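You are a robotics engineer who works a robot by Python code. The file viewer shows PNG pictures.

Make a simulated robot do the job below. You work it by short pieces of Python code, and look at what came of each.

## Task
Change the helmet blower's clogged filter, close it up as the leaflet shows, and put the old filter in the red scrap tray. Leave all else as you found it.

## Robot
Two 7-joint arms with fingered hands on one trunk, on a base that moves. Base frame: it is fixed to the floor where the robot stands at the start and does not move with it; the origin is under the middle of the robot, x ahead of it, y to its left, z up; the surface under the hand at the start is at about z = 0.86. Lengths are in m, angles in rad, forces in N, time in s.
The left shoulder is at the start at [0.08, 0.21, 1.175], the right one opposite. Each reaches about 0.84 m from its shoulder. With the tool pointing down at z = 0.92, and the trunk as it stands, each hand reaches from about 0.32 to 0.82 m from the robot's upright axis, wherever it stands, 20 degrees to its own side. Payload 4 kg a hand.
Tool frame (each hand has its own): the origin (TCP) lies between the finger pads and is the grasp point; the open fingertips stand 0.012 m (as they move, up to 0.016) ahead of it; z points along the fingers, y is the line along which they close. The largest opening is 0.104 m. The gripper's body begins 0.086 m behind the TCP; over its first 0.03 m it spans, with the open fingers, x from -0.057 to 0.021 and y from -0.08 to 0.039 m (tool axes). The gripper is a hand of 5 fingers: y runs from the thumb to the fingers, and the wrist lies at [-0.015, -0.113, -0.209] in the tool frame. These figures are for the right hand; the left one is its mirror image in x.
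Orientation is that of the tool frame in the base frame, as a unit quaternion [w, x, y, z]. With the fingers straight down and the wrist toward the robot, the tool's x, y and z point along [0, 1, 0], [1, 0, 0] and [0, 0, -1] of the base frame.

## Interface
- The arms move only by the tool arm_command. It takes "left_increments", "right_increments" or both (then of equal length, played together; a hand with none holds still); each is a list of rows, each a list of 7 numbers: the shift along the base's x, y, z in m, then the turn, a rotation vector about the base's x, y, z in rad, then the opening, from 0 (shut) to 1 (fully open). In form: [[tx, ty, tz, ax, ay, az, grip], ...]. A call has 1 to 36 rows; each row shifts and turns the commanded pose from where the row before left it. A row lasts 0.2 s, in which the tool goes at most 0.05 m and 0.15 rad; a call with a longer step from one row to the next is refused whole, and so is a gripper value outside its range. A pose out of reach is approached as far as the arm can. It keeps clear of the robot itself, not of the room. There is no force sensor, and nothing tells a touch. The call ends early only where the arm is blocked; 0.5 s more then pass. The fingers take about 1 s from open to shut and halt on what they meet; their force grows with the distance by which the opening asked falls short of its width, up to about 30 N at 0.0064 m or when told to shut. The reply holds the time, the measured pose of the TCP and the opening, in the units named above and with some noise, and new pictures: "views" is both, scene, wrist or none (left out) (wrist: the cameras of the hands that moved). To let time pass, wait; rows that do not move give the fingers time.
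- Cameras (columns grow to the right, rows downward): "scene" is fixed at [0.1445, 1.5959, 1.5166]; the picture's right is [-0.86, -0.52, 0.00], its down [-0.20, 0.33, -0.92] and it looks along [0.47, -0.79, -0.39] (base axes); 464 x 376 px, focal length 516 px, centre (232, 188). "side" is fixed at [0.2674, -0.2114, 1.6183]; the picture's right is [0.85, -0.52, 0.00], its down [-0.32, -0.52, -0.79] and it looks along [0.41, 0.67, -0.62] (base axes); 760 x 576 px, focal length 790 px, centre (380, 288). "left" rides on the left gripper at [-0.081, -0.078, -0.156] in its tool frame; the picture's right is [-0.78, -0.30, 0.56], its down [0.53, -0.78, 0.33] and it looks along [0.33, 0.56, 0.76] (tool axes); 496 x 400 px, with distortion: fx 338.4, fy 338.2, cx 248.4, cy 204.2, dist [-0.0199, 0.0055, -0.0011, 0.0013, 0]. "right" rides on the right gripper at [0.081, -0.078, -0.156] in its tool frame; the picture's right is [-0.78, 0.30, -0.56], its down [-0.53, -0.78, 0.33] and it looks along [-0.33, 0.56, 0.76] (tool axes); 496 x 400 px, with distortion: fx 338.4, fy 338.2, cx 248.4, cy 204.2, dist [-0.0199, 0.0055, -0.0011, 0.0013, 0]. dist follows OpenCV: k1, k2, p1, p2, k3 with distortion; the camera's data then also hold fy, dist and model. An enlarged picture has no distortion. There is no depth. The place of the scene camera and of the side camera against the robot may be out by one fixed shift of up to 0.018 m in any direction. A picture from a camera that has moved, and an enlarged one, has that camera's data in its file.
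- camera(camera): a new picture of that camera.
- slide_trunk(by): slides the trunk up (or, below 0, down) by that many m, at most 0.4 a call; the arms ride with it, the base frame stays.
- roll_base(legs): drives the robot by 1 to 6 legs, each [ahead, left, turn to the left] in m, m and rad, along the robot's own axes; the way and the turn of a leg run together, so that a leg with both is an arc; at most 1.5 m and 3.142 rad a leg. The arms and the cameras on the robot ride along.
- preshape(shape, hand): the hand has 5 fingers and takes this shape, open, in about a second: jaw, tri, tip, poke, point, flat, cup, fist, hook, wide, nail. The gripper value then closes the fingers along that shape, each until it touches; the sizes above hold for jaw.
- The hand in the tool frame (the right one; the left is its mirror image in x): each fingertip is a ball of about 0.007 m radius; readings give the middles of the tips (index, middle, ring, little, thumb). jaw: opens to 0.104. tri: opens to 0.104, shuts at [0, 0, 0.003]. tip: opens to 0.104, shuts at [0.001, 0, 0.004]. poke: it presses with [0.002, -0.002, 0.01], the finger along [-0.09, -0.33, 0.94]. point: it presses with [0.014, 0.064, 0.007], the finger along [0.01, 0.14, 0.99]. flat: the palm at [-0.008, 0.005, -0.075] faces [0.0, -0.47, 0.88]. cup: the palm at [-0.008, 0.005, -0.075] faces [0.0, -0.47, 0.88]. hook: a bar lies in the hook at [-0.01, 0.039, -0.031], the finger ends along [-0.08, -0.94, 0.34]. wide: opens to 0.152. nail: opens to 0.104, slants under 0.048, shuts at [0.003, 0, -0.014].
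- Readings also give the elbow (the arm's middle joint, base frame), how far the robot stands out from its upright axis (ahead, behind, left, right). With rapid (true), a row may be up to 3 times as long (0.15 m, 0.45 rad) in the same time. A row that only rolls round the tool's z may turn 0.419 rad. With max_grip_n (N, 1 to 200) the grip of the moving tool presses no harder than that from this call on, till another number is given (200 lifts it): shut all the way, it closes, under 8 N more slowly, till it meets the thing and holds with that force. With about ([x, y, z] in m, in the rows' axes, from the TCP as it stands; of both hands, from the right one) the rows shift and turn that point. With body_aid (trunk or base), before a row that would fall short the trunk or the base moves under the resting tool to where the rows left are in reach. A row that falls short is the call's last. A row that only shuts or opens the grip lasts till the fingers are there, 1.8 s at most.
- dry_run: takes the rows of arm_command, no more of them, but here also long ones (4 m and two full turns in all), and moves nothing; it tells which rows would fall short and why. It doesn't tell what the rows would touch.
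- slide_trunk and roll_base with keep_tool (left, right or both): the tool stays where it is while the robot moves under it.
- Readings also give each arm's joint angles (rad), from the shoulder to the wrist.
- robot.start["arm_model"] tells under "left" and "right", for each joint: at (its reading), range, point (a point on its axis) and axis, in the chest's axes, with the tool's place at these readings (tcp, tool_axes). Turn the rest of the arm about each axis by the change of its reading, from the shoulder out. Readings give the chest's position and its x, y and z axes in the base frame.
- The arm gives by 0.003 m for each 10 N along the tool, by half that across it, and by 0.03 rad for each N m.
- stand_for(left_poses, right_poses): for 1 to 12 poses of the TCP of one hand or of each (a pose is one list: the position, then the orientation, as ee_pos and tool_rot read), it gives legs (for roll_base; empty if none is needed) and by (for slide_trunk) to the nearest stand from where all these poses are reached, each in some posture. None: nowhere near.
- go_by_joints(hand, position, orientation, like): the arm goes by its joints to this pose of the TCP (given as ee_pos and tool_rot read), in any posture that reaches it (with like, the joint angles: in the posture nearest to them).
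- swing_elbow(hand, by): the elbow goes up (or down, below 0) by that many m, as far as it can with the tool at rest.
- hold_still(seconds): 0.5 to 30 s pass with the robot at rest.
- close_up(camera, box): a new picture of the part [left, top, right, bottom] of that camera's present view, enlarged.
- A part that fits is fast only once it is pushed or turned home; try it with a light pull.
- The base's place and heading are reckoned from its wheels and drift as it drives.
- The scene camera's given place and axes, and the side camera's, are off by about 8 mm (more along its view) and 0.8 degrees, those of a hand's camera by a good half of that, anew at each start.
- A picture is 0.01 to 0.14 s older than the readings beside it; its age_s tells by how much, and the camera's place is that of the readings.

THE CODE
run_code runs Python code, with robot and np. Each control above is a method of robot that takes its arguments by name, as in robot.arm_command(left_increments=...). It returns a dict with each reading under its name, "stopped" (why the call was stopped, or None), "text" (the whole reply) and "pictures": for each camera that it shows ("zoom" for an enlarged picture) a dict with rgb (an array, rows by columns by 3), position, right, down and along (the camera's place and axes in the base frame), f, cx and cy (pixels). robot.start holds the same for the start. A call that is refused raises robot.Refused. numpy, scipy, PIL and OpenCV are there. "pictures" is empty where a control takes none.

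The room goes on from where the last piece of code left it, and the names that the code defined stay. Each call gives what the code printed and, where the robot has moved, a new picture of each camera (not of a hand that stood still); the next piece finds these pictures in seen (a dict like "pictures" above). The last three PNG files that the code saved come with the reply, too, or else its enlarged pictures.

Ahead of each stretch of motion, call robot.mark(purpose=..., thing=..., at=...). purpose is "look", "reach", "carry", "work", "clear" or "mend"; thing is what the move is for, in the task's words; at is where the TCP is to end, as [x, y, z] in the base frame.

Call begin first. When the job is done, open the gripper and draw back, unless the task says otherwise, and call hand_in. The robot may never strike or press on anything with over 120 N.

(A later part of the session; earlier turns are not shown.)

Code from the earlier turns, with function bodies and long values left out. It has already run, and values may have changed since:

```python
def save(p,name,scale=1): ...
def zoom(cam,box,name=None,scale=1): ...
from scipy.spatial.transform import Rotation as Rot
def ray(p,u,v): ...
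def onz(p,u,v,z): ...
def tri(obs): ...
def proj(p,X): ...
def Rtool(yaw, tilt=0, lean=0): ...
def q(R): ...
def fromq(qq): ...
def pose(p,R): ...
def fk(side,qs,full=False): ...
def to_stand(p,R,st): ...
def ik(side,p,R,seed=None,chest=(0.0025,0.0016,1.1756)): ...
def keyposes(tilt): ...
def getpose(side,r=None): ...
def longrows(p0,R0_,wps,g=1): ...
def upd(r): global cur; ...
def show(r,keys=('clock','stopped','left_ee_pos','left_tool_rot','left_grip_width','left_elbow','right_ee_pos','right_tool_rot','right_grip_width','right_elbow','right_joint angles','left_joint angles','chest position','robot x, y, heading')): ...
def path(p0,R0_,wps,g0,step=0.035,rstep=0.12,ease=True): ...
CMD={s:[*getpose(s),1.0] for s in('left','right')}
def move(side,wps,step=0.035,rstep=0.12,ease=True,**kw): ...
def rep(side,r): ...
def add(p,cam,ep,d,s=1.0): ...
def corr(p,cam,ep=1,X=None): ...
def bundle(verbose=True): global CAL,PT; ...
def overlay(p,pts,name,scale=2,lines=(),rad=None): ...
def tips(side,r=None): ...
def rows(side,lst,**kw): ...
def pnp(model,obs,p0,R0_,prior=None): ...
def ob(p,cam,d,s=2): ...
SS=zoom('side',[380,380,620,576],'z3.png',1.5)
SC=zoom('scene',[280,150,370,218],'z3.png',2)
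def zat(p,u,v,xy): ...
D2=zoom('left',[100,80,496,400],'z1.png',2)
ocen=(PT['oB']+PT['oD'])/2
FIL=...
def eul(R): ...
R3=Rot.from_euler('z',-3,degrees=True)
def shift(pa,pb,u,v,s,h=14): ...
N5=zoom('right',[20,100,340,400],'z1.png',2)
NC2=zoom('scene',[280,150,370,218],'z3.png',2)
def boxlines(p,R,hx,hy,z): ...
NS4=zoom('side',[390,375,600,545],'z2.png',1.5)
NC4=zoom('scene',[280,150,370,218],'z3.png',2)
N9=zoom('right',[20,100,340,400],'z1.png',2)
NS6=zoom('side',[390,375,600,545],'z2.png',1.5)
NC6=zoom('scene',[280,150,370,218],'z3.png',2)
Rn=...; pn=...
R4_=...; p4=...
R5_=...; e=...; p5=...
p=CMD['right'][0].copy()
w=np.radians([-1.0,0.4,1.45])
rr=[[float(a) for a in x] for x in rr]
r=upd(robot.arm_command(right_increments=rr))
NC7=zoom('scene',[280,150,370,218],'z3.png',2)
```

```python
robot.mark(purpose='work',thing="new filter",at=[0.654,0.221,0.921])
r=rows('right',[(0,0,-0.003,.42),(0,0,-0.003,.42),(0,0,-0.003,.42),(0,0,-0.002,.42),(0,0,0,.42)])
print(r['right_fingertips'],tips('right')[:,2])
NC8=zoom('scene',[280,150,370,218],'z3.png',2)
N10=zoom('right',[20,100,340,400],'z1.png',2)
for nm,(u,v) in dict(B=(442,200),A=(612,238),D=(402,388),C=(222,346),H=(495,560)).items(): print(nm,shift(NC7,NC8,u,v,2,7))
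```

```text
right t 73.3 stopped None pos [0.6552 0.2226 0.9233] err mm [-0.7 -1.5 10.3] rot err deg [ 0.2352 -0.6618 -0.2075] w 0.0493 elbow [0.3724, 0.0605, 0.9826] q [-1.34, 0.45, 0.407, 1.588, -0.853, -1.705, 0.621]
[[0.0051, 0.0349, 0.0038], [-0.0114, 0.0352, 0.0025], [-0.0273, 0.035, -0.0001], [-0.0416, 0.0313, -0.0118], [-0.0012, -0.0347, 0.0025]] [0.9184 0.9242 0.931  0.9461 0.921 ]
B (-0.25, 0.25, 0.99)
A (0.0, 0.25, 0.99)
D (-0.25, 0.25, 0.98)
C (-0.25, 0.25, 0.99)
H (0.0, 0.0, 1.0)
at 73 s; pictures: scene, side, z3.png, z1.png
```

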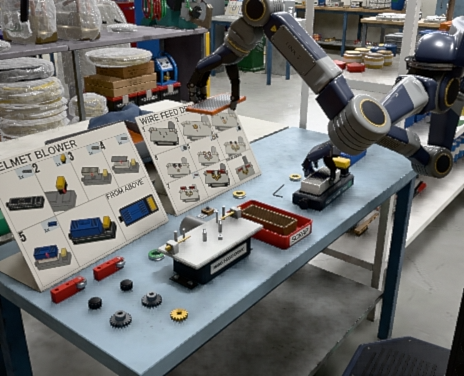

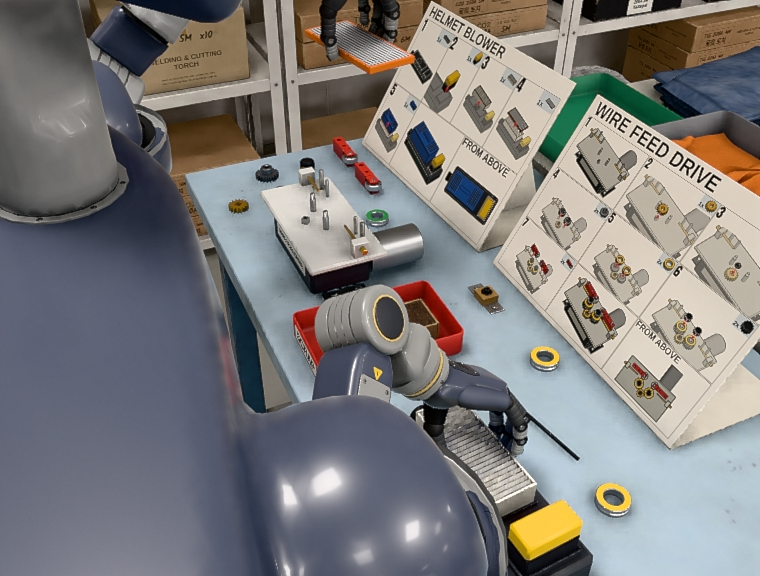

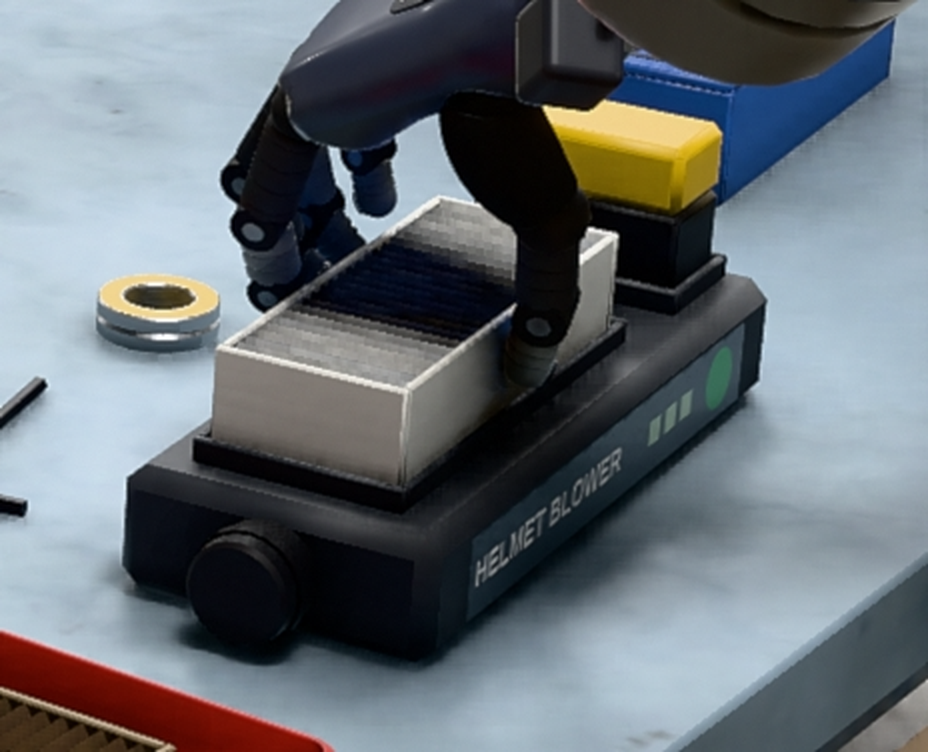

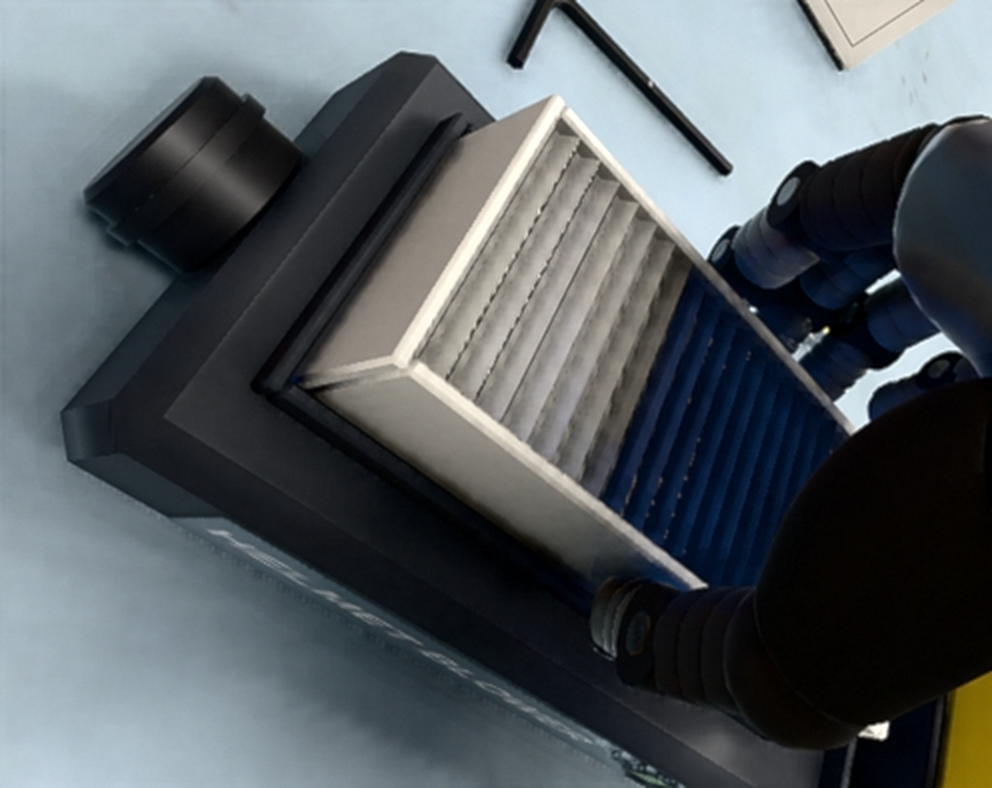

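```python
robot.mark(purpose='clear',thing="new filter",at=[0.655,0.222,0.99])
r=rows('right',[(0,0,0.004,.42),(0,0,0.004,.42),(0,0,0,.80)])
print(r['right_fingertips'])
p=CMD['right'][0].copy()
wr=[([p[0],p[1],0.975],CMD['right'][1],.85),([0.662,0.17,1.02],Rtool(-2,-11),.95),([0.69,-0.08,1.01],Rtool(-2.2,-2),1),([0.70,-0.169,0.965],Rtool(-2.2),1)]
robot.mark(purpose='reach',thing="helmet blower's cover",at=[0.70,-0.169,0.965])
r=move('right',wr,step=0.04)
FS=zoom('side',[390,375,600,545],'z2.png',1.5)
FC=zoom('scene',[280,150,370,218],'z3.png',2)
K1=zoom('right',[0,60,440,400],'z1.png',2)
for nm,(u,v) in dict(B=(442,200),A=(612,238),D=(402,388),C=(222,346),H=(495,560)).items(): print(nm,shift(NC8,FC,u,v,2,7))
```

```text
right t 75.1 stopped None pos [0.6554 0.2214 0.9218] err mm [-0.5 -2.7  0.8] rot err deg [ 0.0786 -0.1344  0.0464] w 0.0846 elbow [0.3701, 0.0629, 0.9834] q [-1.339, 0.447, 0.407, 1.592, -0.846, -1.709, 0.613]
[[0.0056, 0.0479, 0.0039], [-0.0099, 0.0492, 0.0038], [-0.0277, 0.0498, 0.0002], [-0.0412, 0.0487, -0.0151], [-0.0001, -0.0503, 0.0028]]
right t 79.0 stopped None pos [ 0.6993 -0.1711  0.9658] err mm [-0.7 -2.1  0.8] rot err deg [-0.0826 -0.0795  0.0932] w 0.1004 elbow [0.4429, 0.0076, 0.9817] q [-0.38, 0.4, 1.056, 2.044, 0.054, -1.726, -0.674]
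B (0.25, -0.25, 0.98)
A (0.25, 0.0, 0.99)
D (0.25, -0.25, 0.97)
C (0.25, -0.25, 0.99)
H (0.0, 0.0, 0.99)
at 79 s; pictures: scene, right, side, z2.png, z3.png, z1.png
```

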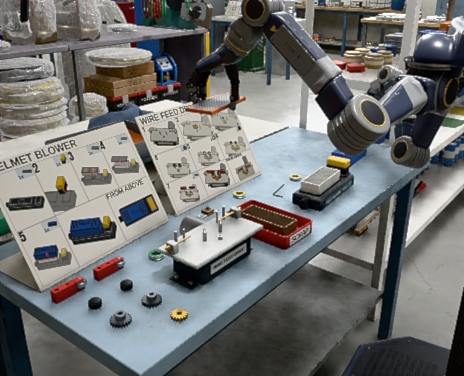

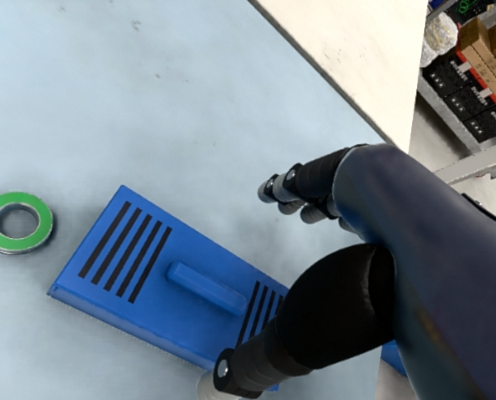

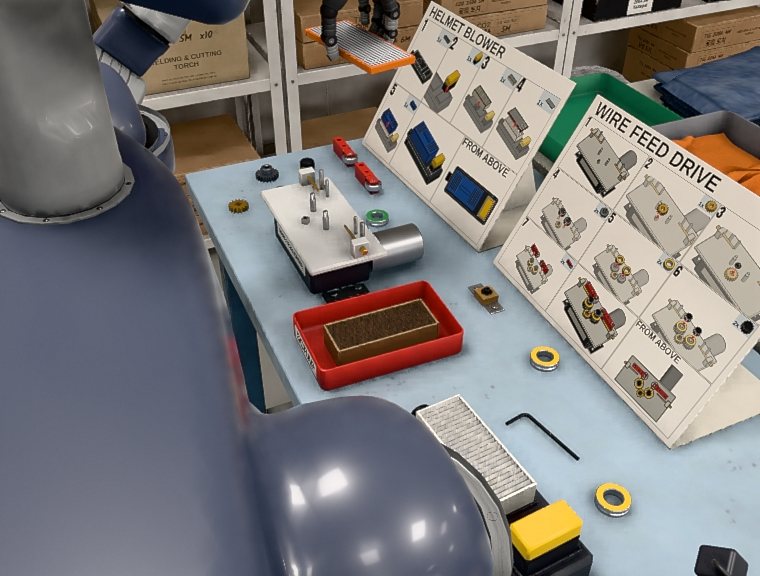

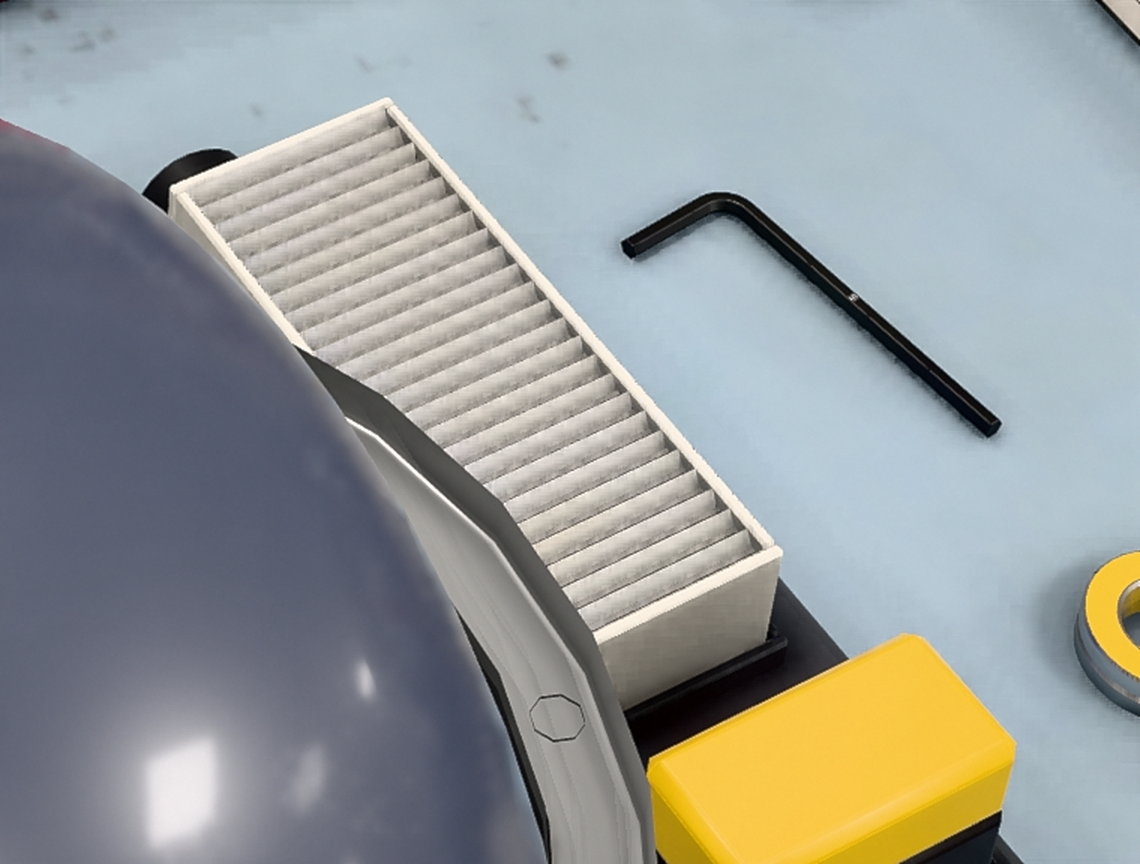

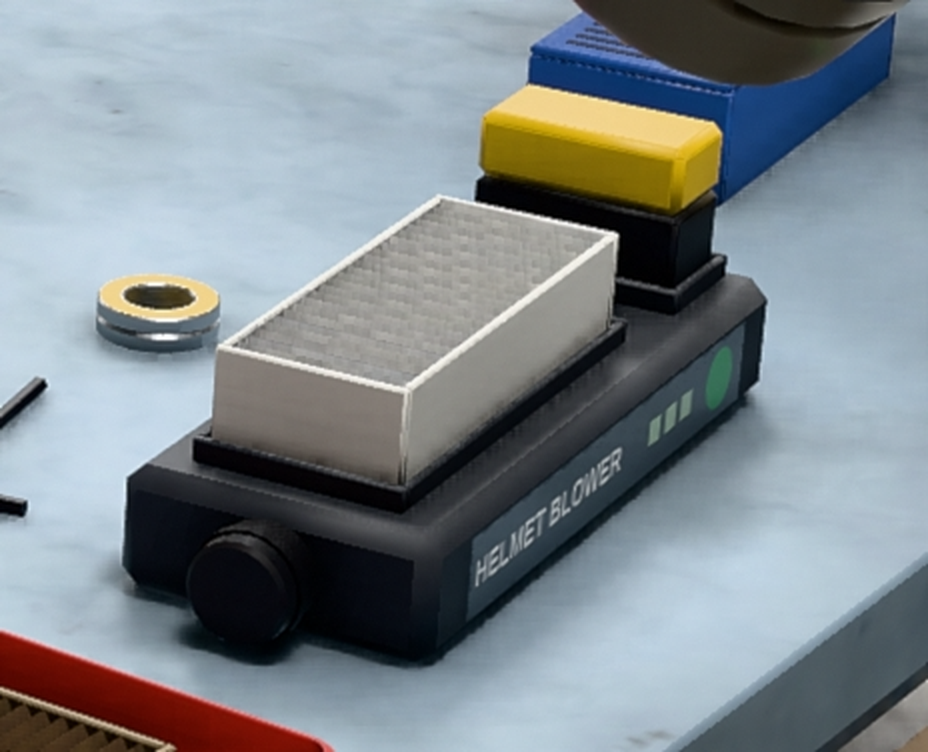

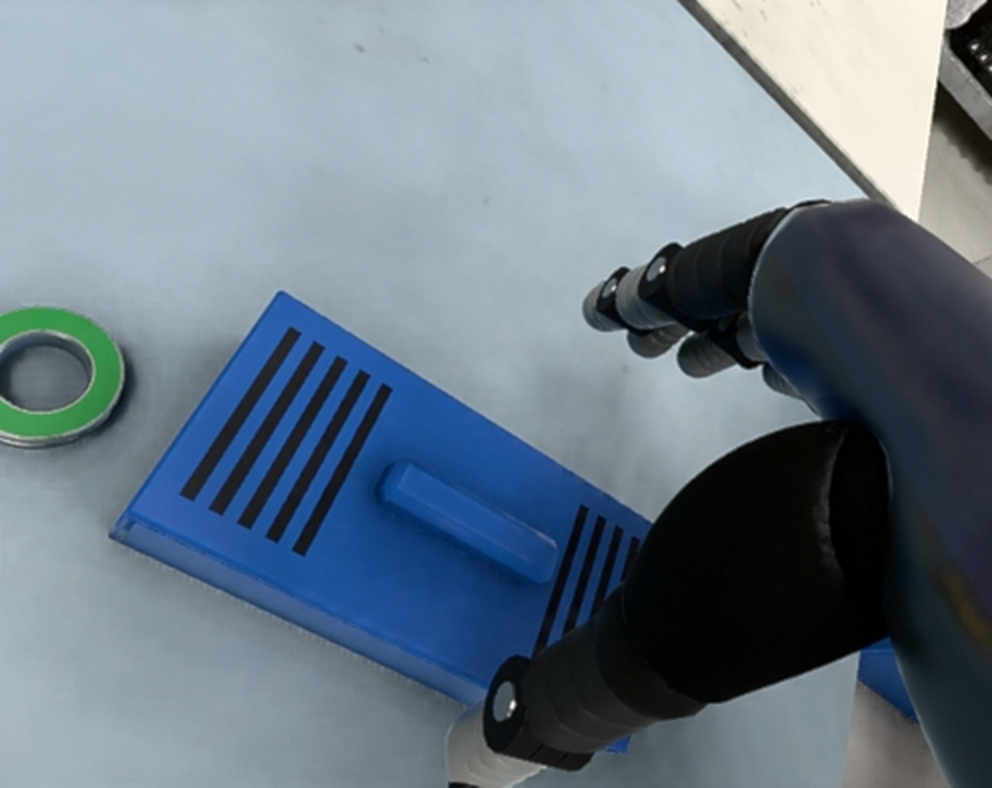

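```python
pf,Rf,e=pnp(FIL,ob(FS,'side',dict(C=(388,97),D=(170,186),B=(782,549)),1.5)+ob(FC,'scene',dict(B=(439,196),A=(619,234),D=(406,391),C=(217,346))),ocen,R3);print('filter',pf,eul(Rf),e)
robot.mark(purpose='carry',thing="filter's spark screen",at=[0.655,0.22,0.938])
r=move('left',[([0.72,0.45,1.16],Rtool(-1),.5),([0.668,0.26,1.04],Rtool(-3.0),.5),([0.6575,0.221,0.99],Rtool(-3.0),.5),([0.6575,0.221,0.949],Rtool(-3.0),.5)],step=0.04)
D5=zoom('left',[100,80,496,400],'z1.png',2)
DS=zoom('side',[390,375,600,545],'z2.png',1.5)
DC=zoom('scene',[280,150,370,218],'z3.png',2)
```

```text
filter [0.6553 0.2199 0.9363] [ 0.0492 -0.1012 -2.7854] 1.06219775471277
left t 82.7 stopped None pos [0.652  0.2191 0.9509] err mm [-5.5 -1.9  1.9] rot err deg [0.0831 0.0789 0.2451] w 0.0607 elbow [0.5544, 0.5369, 1.1151] q [0.618, 1.042, -1.806, 2.157, 0.36, -1.632, 1.463]
at 83 s; pictures: scene, left, side, z1.png, z2.png, z3.png
```

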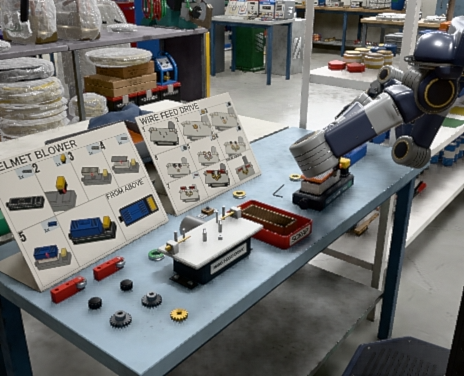

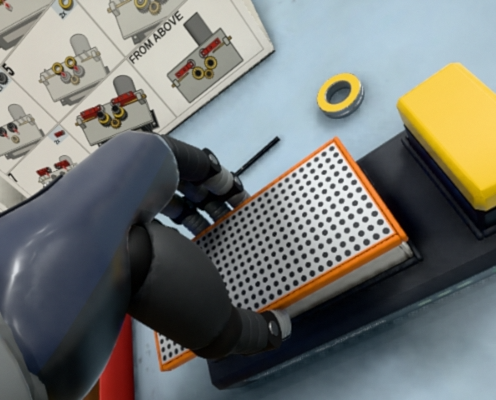

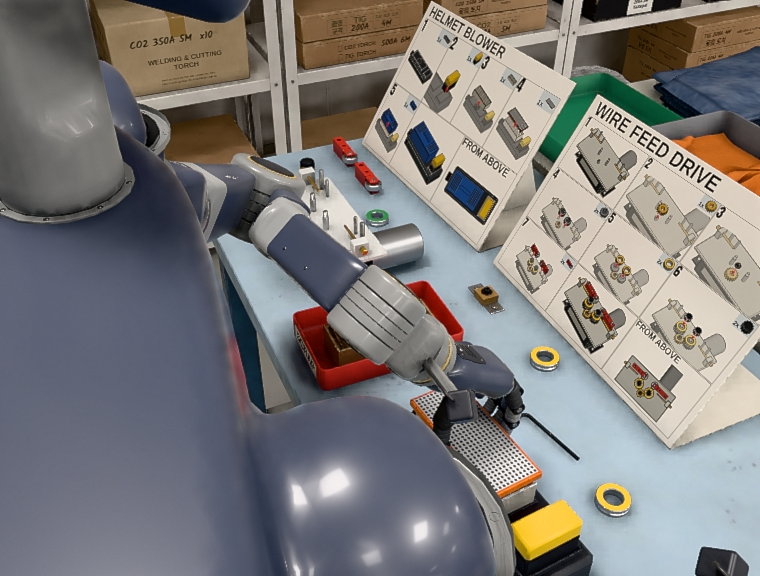

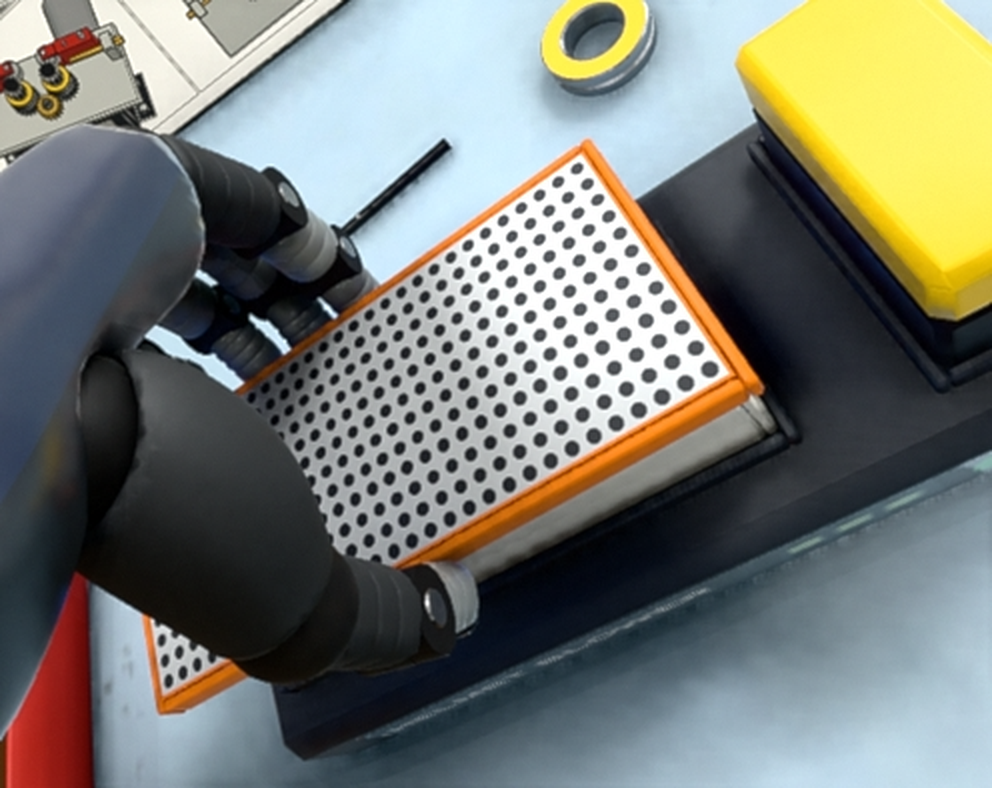

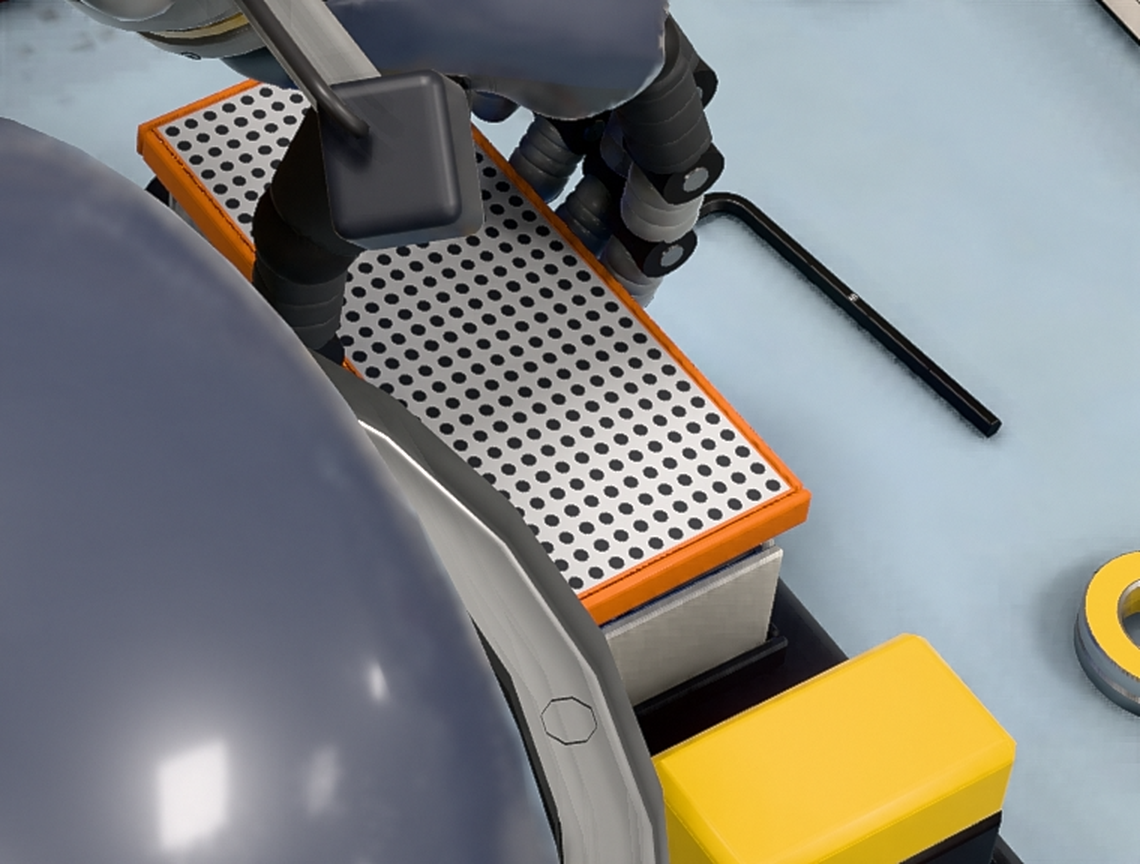

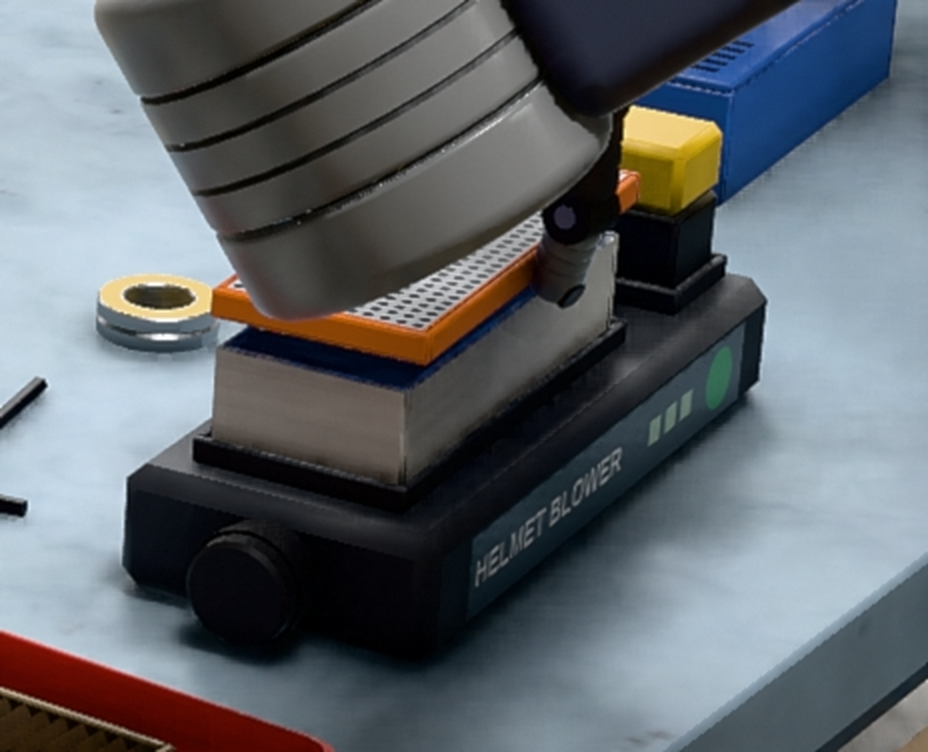

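```python
SCR={k:np.array(v) for k,v in dict(A=[-.033,-.0776,0],B=[.033,-.0776,0],C=[.033,.0776,0],D=[-.033,.0776,0]).items()}
p0,R0s,e=pnp(SCR,ob(SS,'side',dict(C=(394,41),D=(182,124),B=(749,452)),1.5)+ob(SC,'scene',dict(B=(440,178),A=(639,221),D=(415,381),C=(203,333))),ocen,R3);print('screen as found',p0,eul(R0s),e)
p1,R1s,e=pnp(SCR,ob(DS,'side',dict(D=(138,125),B=(811,492)),1.5)+ob(DC,'scene',dict(A=(639,173),D=(431,333),C=(213,290))),ocen,R3);print('screen now',p1,eul(R1s),e)
p2,R2s,e=pnp(SCR,ob(DS,'side',dict(D=(138,125),B=(811,492)),1.5)+ob(DC,'scene',dict(A=(639,173),D=(431,333),C=(213,290)))+ob(D5,'left',dict(B=(587,138),A=(764,385),D=(159,710))),ocen,R3);print('screen now, 3 cams',p2,eul(R2s),e)
print('filter',pf,eul(Rf))
```

```text
screen as found [0.6542 0.2198 0.9406] [ 0.1118  0.3    -3.2352] 0.769235489875598
screen now [0.6534 0.221  0.9556] [ 0.3595  0.8458 -1.3262] 0.6362928235873255
screen now, 3 cams [0.6534 0.2206 0.9557] [ 0.0123 -0.1132 -1.9739] 4.889079120486997
filter [0.6553 0.2199 0.9363] [ 0.0492 -0.1012 -2.7854]
at 83 s; pictures: none, as the robot has not moved
```

```python
ss=corr(SS,'side')
dl={k:R0s.inv().apply(onz(ss,u/1.5,v/1.5,p0[2]-0.0003)-p0) for k,(u,v) in dict(dB=(718,445),dC=(389,59),dD=(211,131)).items()};print(dl)
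hx=(dl['dB'][0]+dl['dC'][0])/4-dl['dD'][0]/2;hy=(dl['dC'][1]+dl['dD'][1])/4-dl['dB'][1]/2;print(hx,hy)
SCR.update(dA=np.array([-hx,-hy,0]),dB=np.array([hx,-hy,0]),dC=np.array([hx,hy,0]),dD=np.array([-hx,hy,0]))
a=pnp(SCR,ob(D2,'left',dict(dB=(583,169),dA=(712,372),dD=(173,672),B=(593,139))),p0,R3);print('D2',a[0],eul(a[1]),a[2])
b=pnp(SCR,ob(D5,'left',dict(dB=(577,169),dA=(710,370),dD=(168,681),B=(587,138))),p1,R3);print('D5',b[0],eul(b[1]),b[2])
print('=> now',p0+b[0]-a[0],eul(b[1]*a[1].inv()*R0s))
c=pnp(SCR,ob(DS,'side',dict(D=(138,125),B=(811,492),dB=(773,485),dD=(173,132)),1.5)+ob(DC,'scene',dict(A=(639,173),D=(431,333),C=(213,290))),ocen,R3);print('fixed',c[0],eul(c[1]),c[2])
```

```text
{'dB': array([ 0.0279, -0.0722, -0.    ]), 'dC': array([ 0.0282,  0.0725, -0.0003]), 'dD': array([-0.0273,  0.0723, -0.0006])}
0.027655550188317654 0.07229026240153108
D2 [0.6557 0.22   0.9399] [-0.1035  0.4797 -3.2997] 0.03415431516584988
D5 [0.6552 0.2212 0.9543] [ 0.2811  0.3242 -1.9865] 0.21938460444827967
=> now [0.6537 0.2209 0.9549] [ 0.4962  0.144  -1.9233]
fixed [0.6534 0.2209 0.9556] [ 0.2708  0.7559 -1.4982] 1.3454070532396258
at 83 s; pictures: none, as the robot has not moved
```

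```python
def nudge(side,d,wdeg,n=3,g=None,**kw):
    g=CMD[side][2] if g is None else g
    w=np.radians(wdeg);d=np.array(d,float)
    rr=[[float(a) for a in [*(d/n),*(w/n),g]] for _ in range(n)]
    r=upd(robot.arm_command(**{side+'_increments':rr},**kw))
    CMD[side]=[CMD[side][0]+d,Rot.from_rotvec(w)*CMD[side][1],g];rep(side,r);return r
r=nudge('left',[0.0018,-0.001,-0.0065],[-0.35,-0.4,-1.1])
D6=zoom('left',[100,80,496,400],'z1.png',2)
DS2=zoom('side',[390,375,600,545],'z2.png',1.5)
DC2=zoom('scene',[280,150,370,218],'z3.png',2)
```

```text
left t 83.5 stopped None pos [0.6535 0.219  0.9467] err mm [-5.8 -1.   4.2] rot err deg [ 0.097  -0.0002 -0.1958] w 0.0607 elbow [0.5541, 0.5429, 1.1173] q [0.639, 1.038, -1.838, 2.149, 0.335, -1.585, 1.449]
at 84 s; pictures: scene, left, side, z1.png, z2.png, z3.png
```

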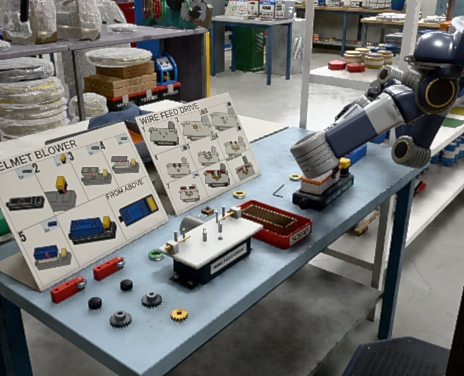

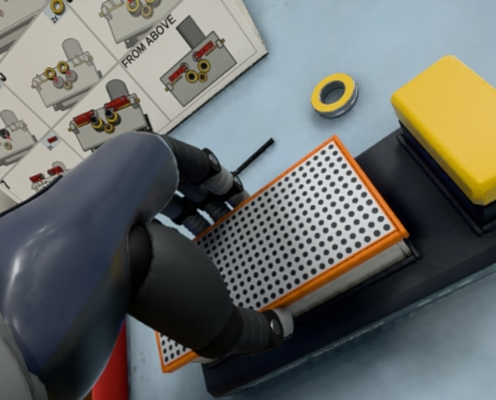

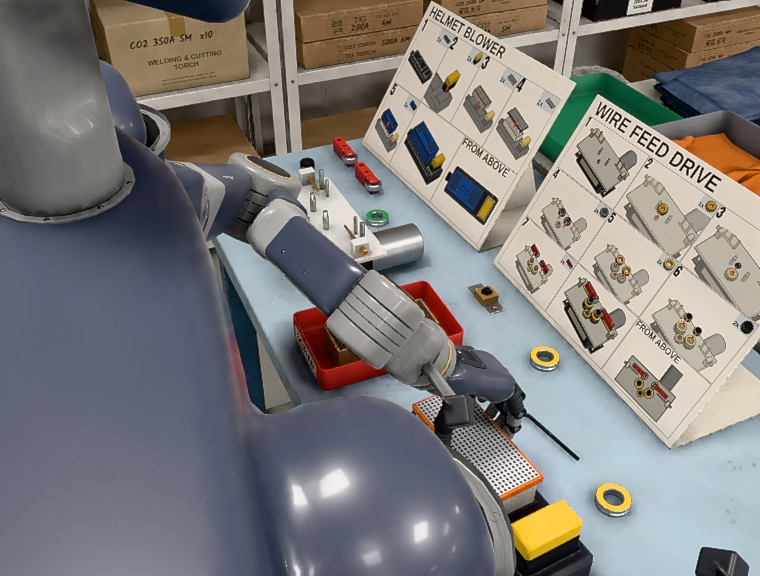

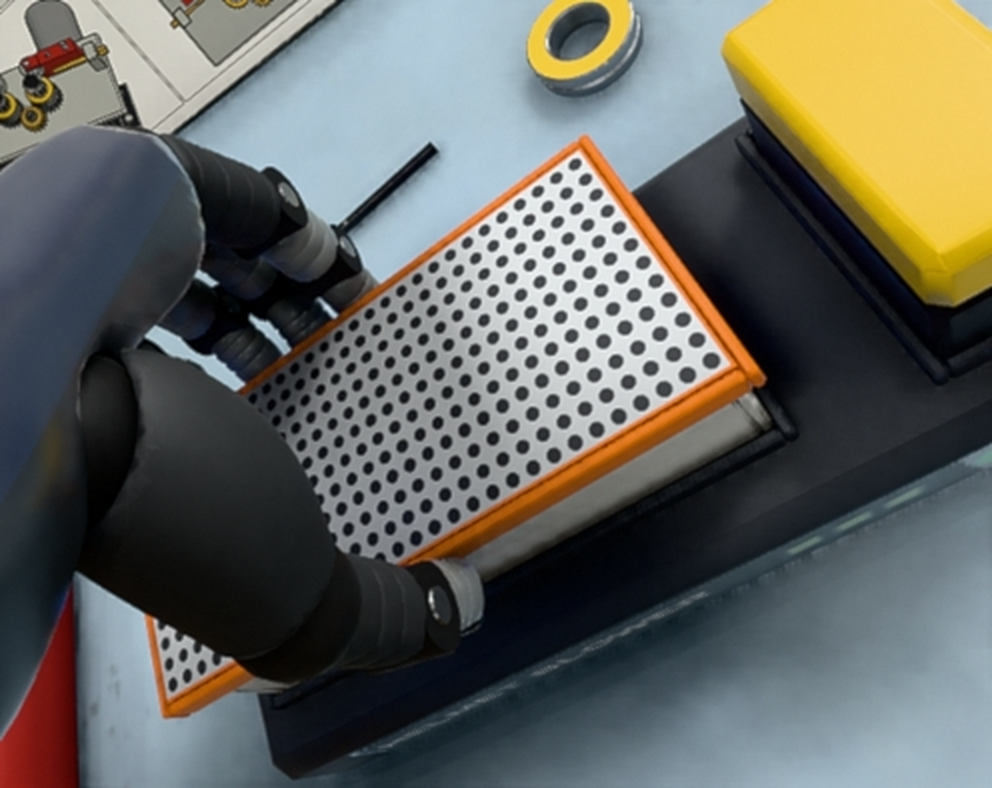

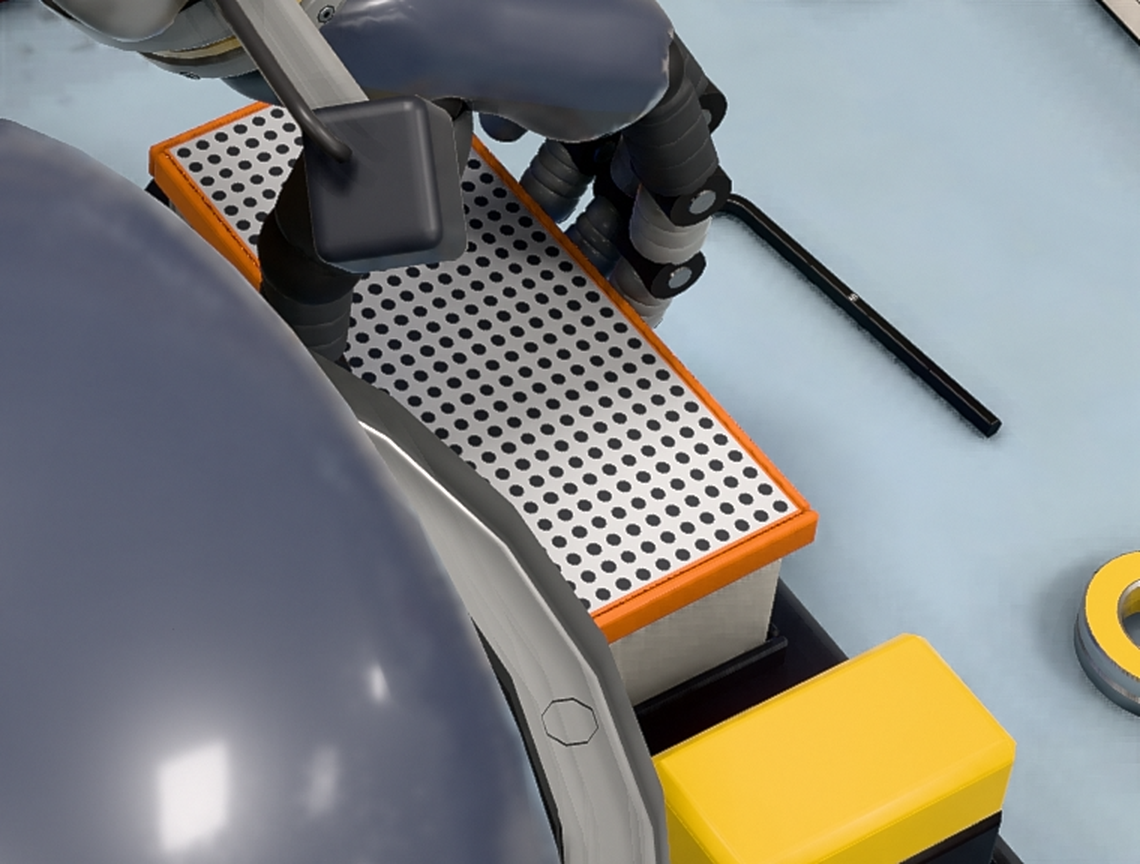

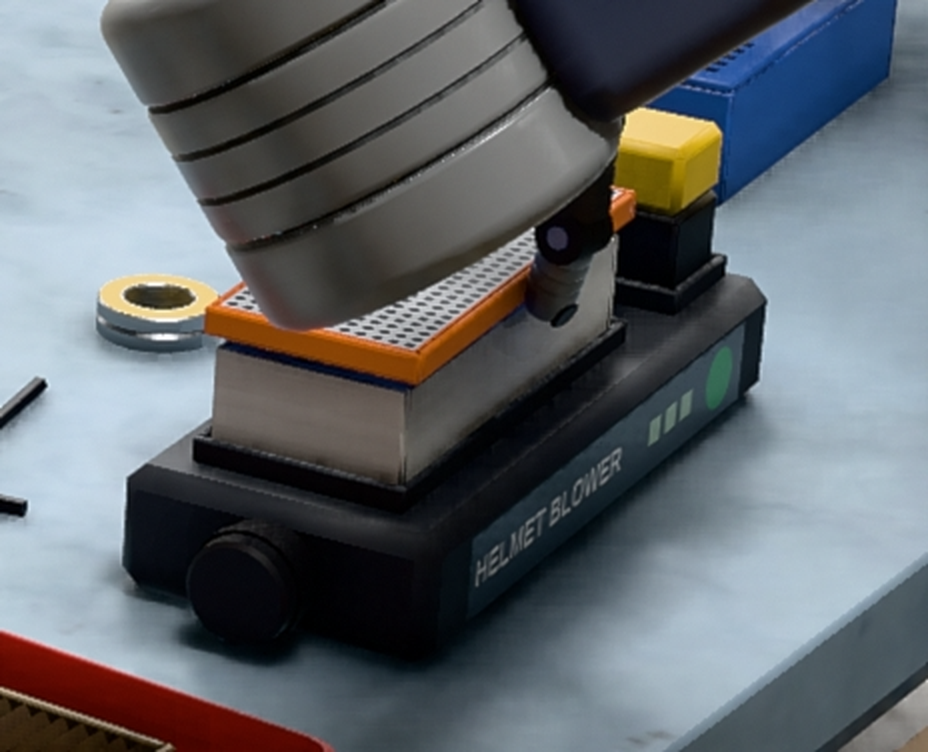

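```python
b=pnp(SCR,ob(D6,'left',dict(dB=(574,164),dA=(712,360),dD=(173,685),B=(584,135))),p1,R3)
print('left cam => now',p0+b[0]-a[0],eul(b[1]*a[1].inv()*R0s),b[2])
c=pnp(SCR,ob(DS2,'side',dict(D=(149,147),B=(818,513),dB=(780,506),dD=(184,153)),1.5)+ob(DC2,'scene',dict(A=(635,191),D=(419,354),C=(206,308))),ocen,R3);print('fixed',c[0],eul(c[1]),c[2])
```

```text
left cam => now [0.6545 0.2184 0.9478] [ 0.5879 -0.5833 -1.9497] 0.3040256053349708
fixed [0.6554 0.2195 0.949 ] [-0.1024  0.1375 -2.039 ] 0.9209561239434976
at 84 s; pictures: none, as the robot has not moved
```

```python
p=CMD['left'][0].copy();w=np.radians([0,0,-0.75])
rr=[[0.0001,0.0005,-0.001,*w,.5],[0,0,-0.002,0,0,0,.5],[0,0,-0.002,0,0,0,.5],[0,0,-0.002,0,0,0,.5],[0,0,-0.002,0,0,0,.5]]
rr=[[float(v) for v in x] for x in rr]
r=upd(robot.arm_command(left_increments=rr));CMD['left']=[p+[0.0001,0.0005,-0.009],Rot.from_rotvec(w)*CMD['left'][1],.5];rep('left',r)
D7=zoom('left',[100,80,496,400],'z1.png',2)
DS3=zoom('side',[390,375,600,545],'z2.png',1.5)
DC3=zoom('scene',[280,150,370,218],'z3.png',2)
```

```text
left t 84.8 stopped None pos [0.6534 0.2174 0.9368] err mm [-6.  -3.1  3.3] rot err deg [0.2675 0.1527 0.0684] w 0.0607 elbow [0.5465, 0.5409, 1.1133] q [0.656, 1.03, -1.869, 2.136, 0.314, -1.552, 1.445]
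at 85 s; pictures: scene, left, side, z1.png, z2.png, z3.png
```

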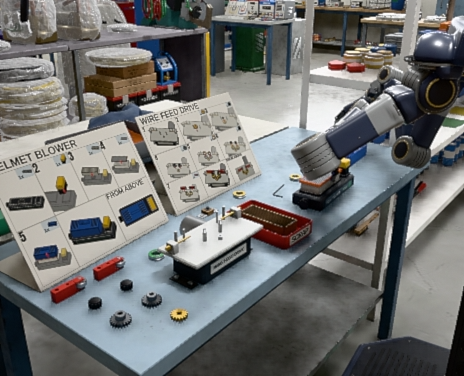

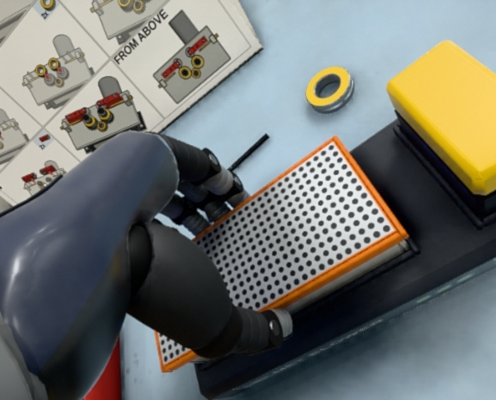

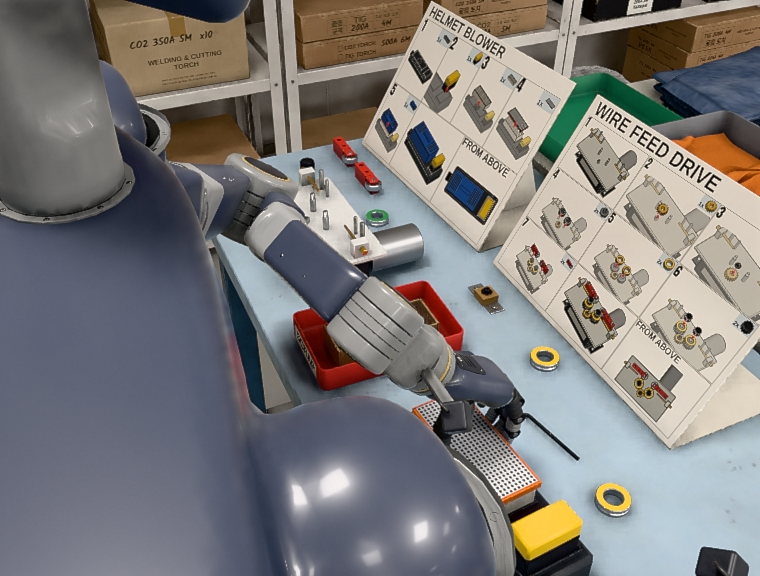

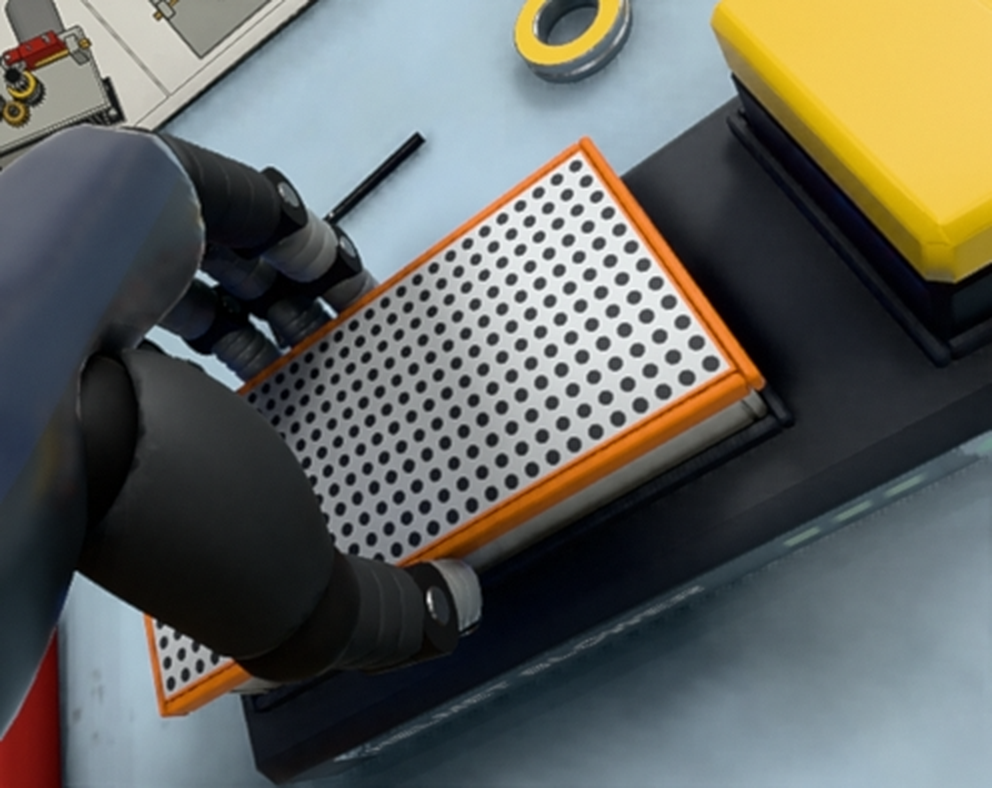

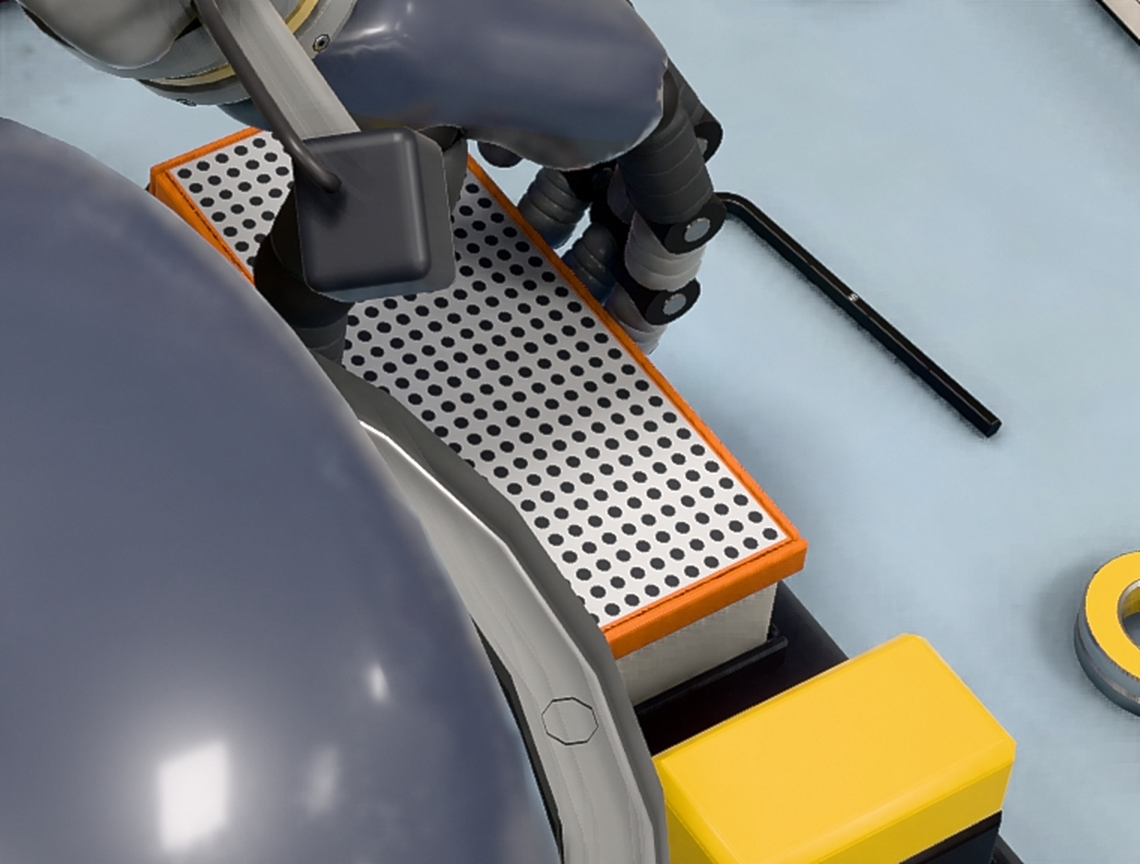

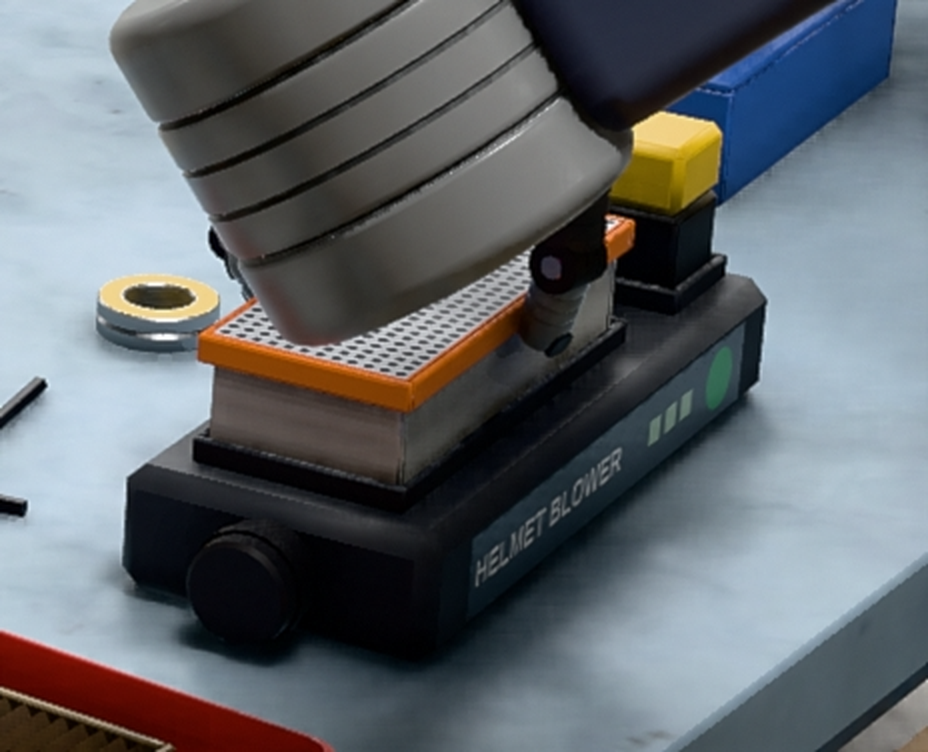

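```python
for nm,(u,v) in dict(Cb=(214,425),Db=(404,462),H=(495,560)).items(): print('filter foot',nm,shift(FC,DC3,u,v,2,7))
robot.mark(purpose='work',thing="filter's spark screen",at=[0.654,0.218,0.934])
r=rows('left',[(-0.0005,0.0003,-0.002,.5),(0,0,-0.002,.5),(0,0,-0.001,.5)])
DS4=zoom('side',[390,375,600,545],'z2.png',1.5)
DC4=zoom('scene',[280,150,370,218],'z3.png',2)
for nm,(u,v) in dict(A=(630,228),D=(415,392),C=(210,345),H=(495,560)).items(): print('vs found',nm,shift(SC,DC4,u,v,2,7))
```

```text
filter foot Cb (-0.75, 0.25, 0.97)
filter foot Db (-1.0, 2.0, 0.85)
filter foot H (0.0, 0.0, 0.99)
left t 85.6 stopped None pos [0.6553 0.2182 0.9362] err mm [-3.6 -2.6  7.7] rot err deg [ 0.1757 -0.0862  0.2308] w 0.0607 elbow [0.5472, 0.5449, 1.1137] q [0.66, 1.026, -1.876, 2.133, 0.305, -1.546, 1.447]
vs found A (-2.5, -0.25, 0.98)
vs found D (-2.25, 0.0, 0.96)
vs found C (-2.0, 0.0, 0.99)
vs found H (-1.25, -0.25, 0.96)
at 86 s; pictures: scene, side, z2.png, z3.png
```

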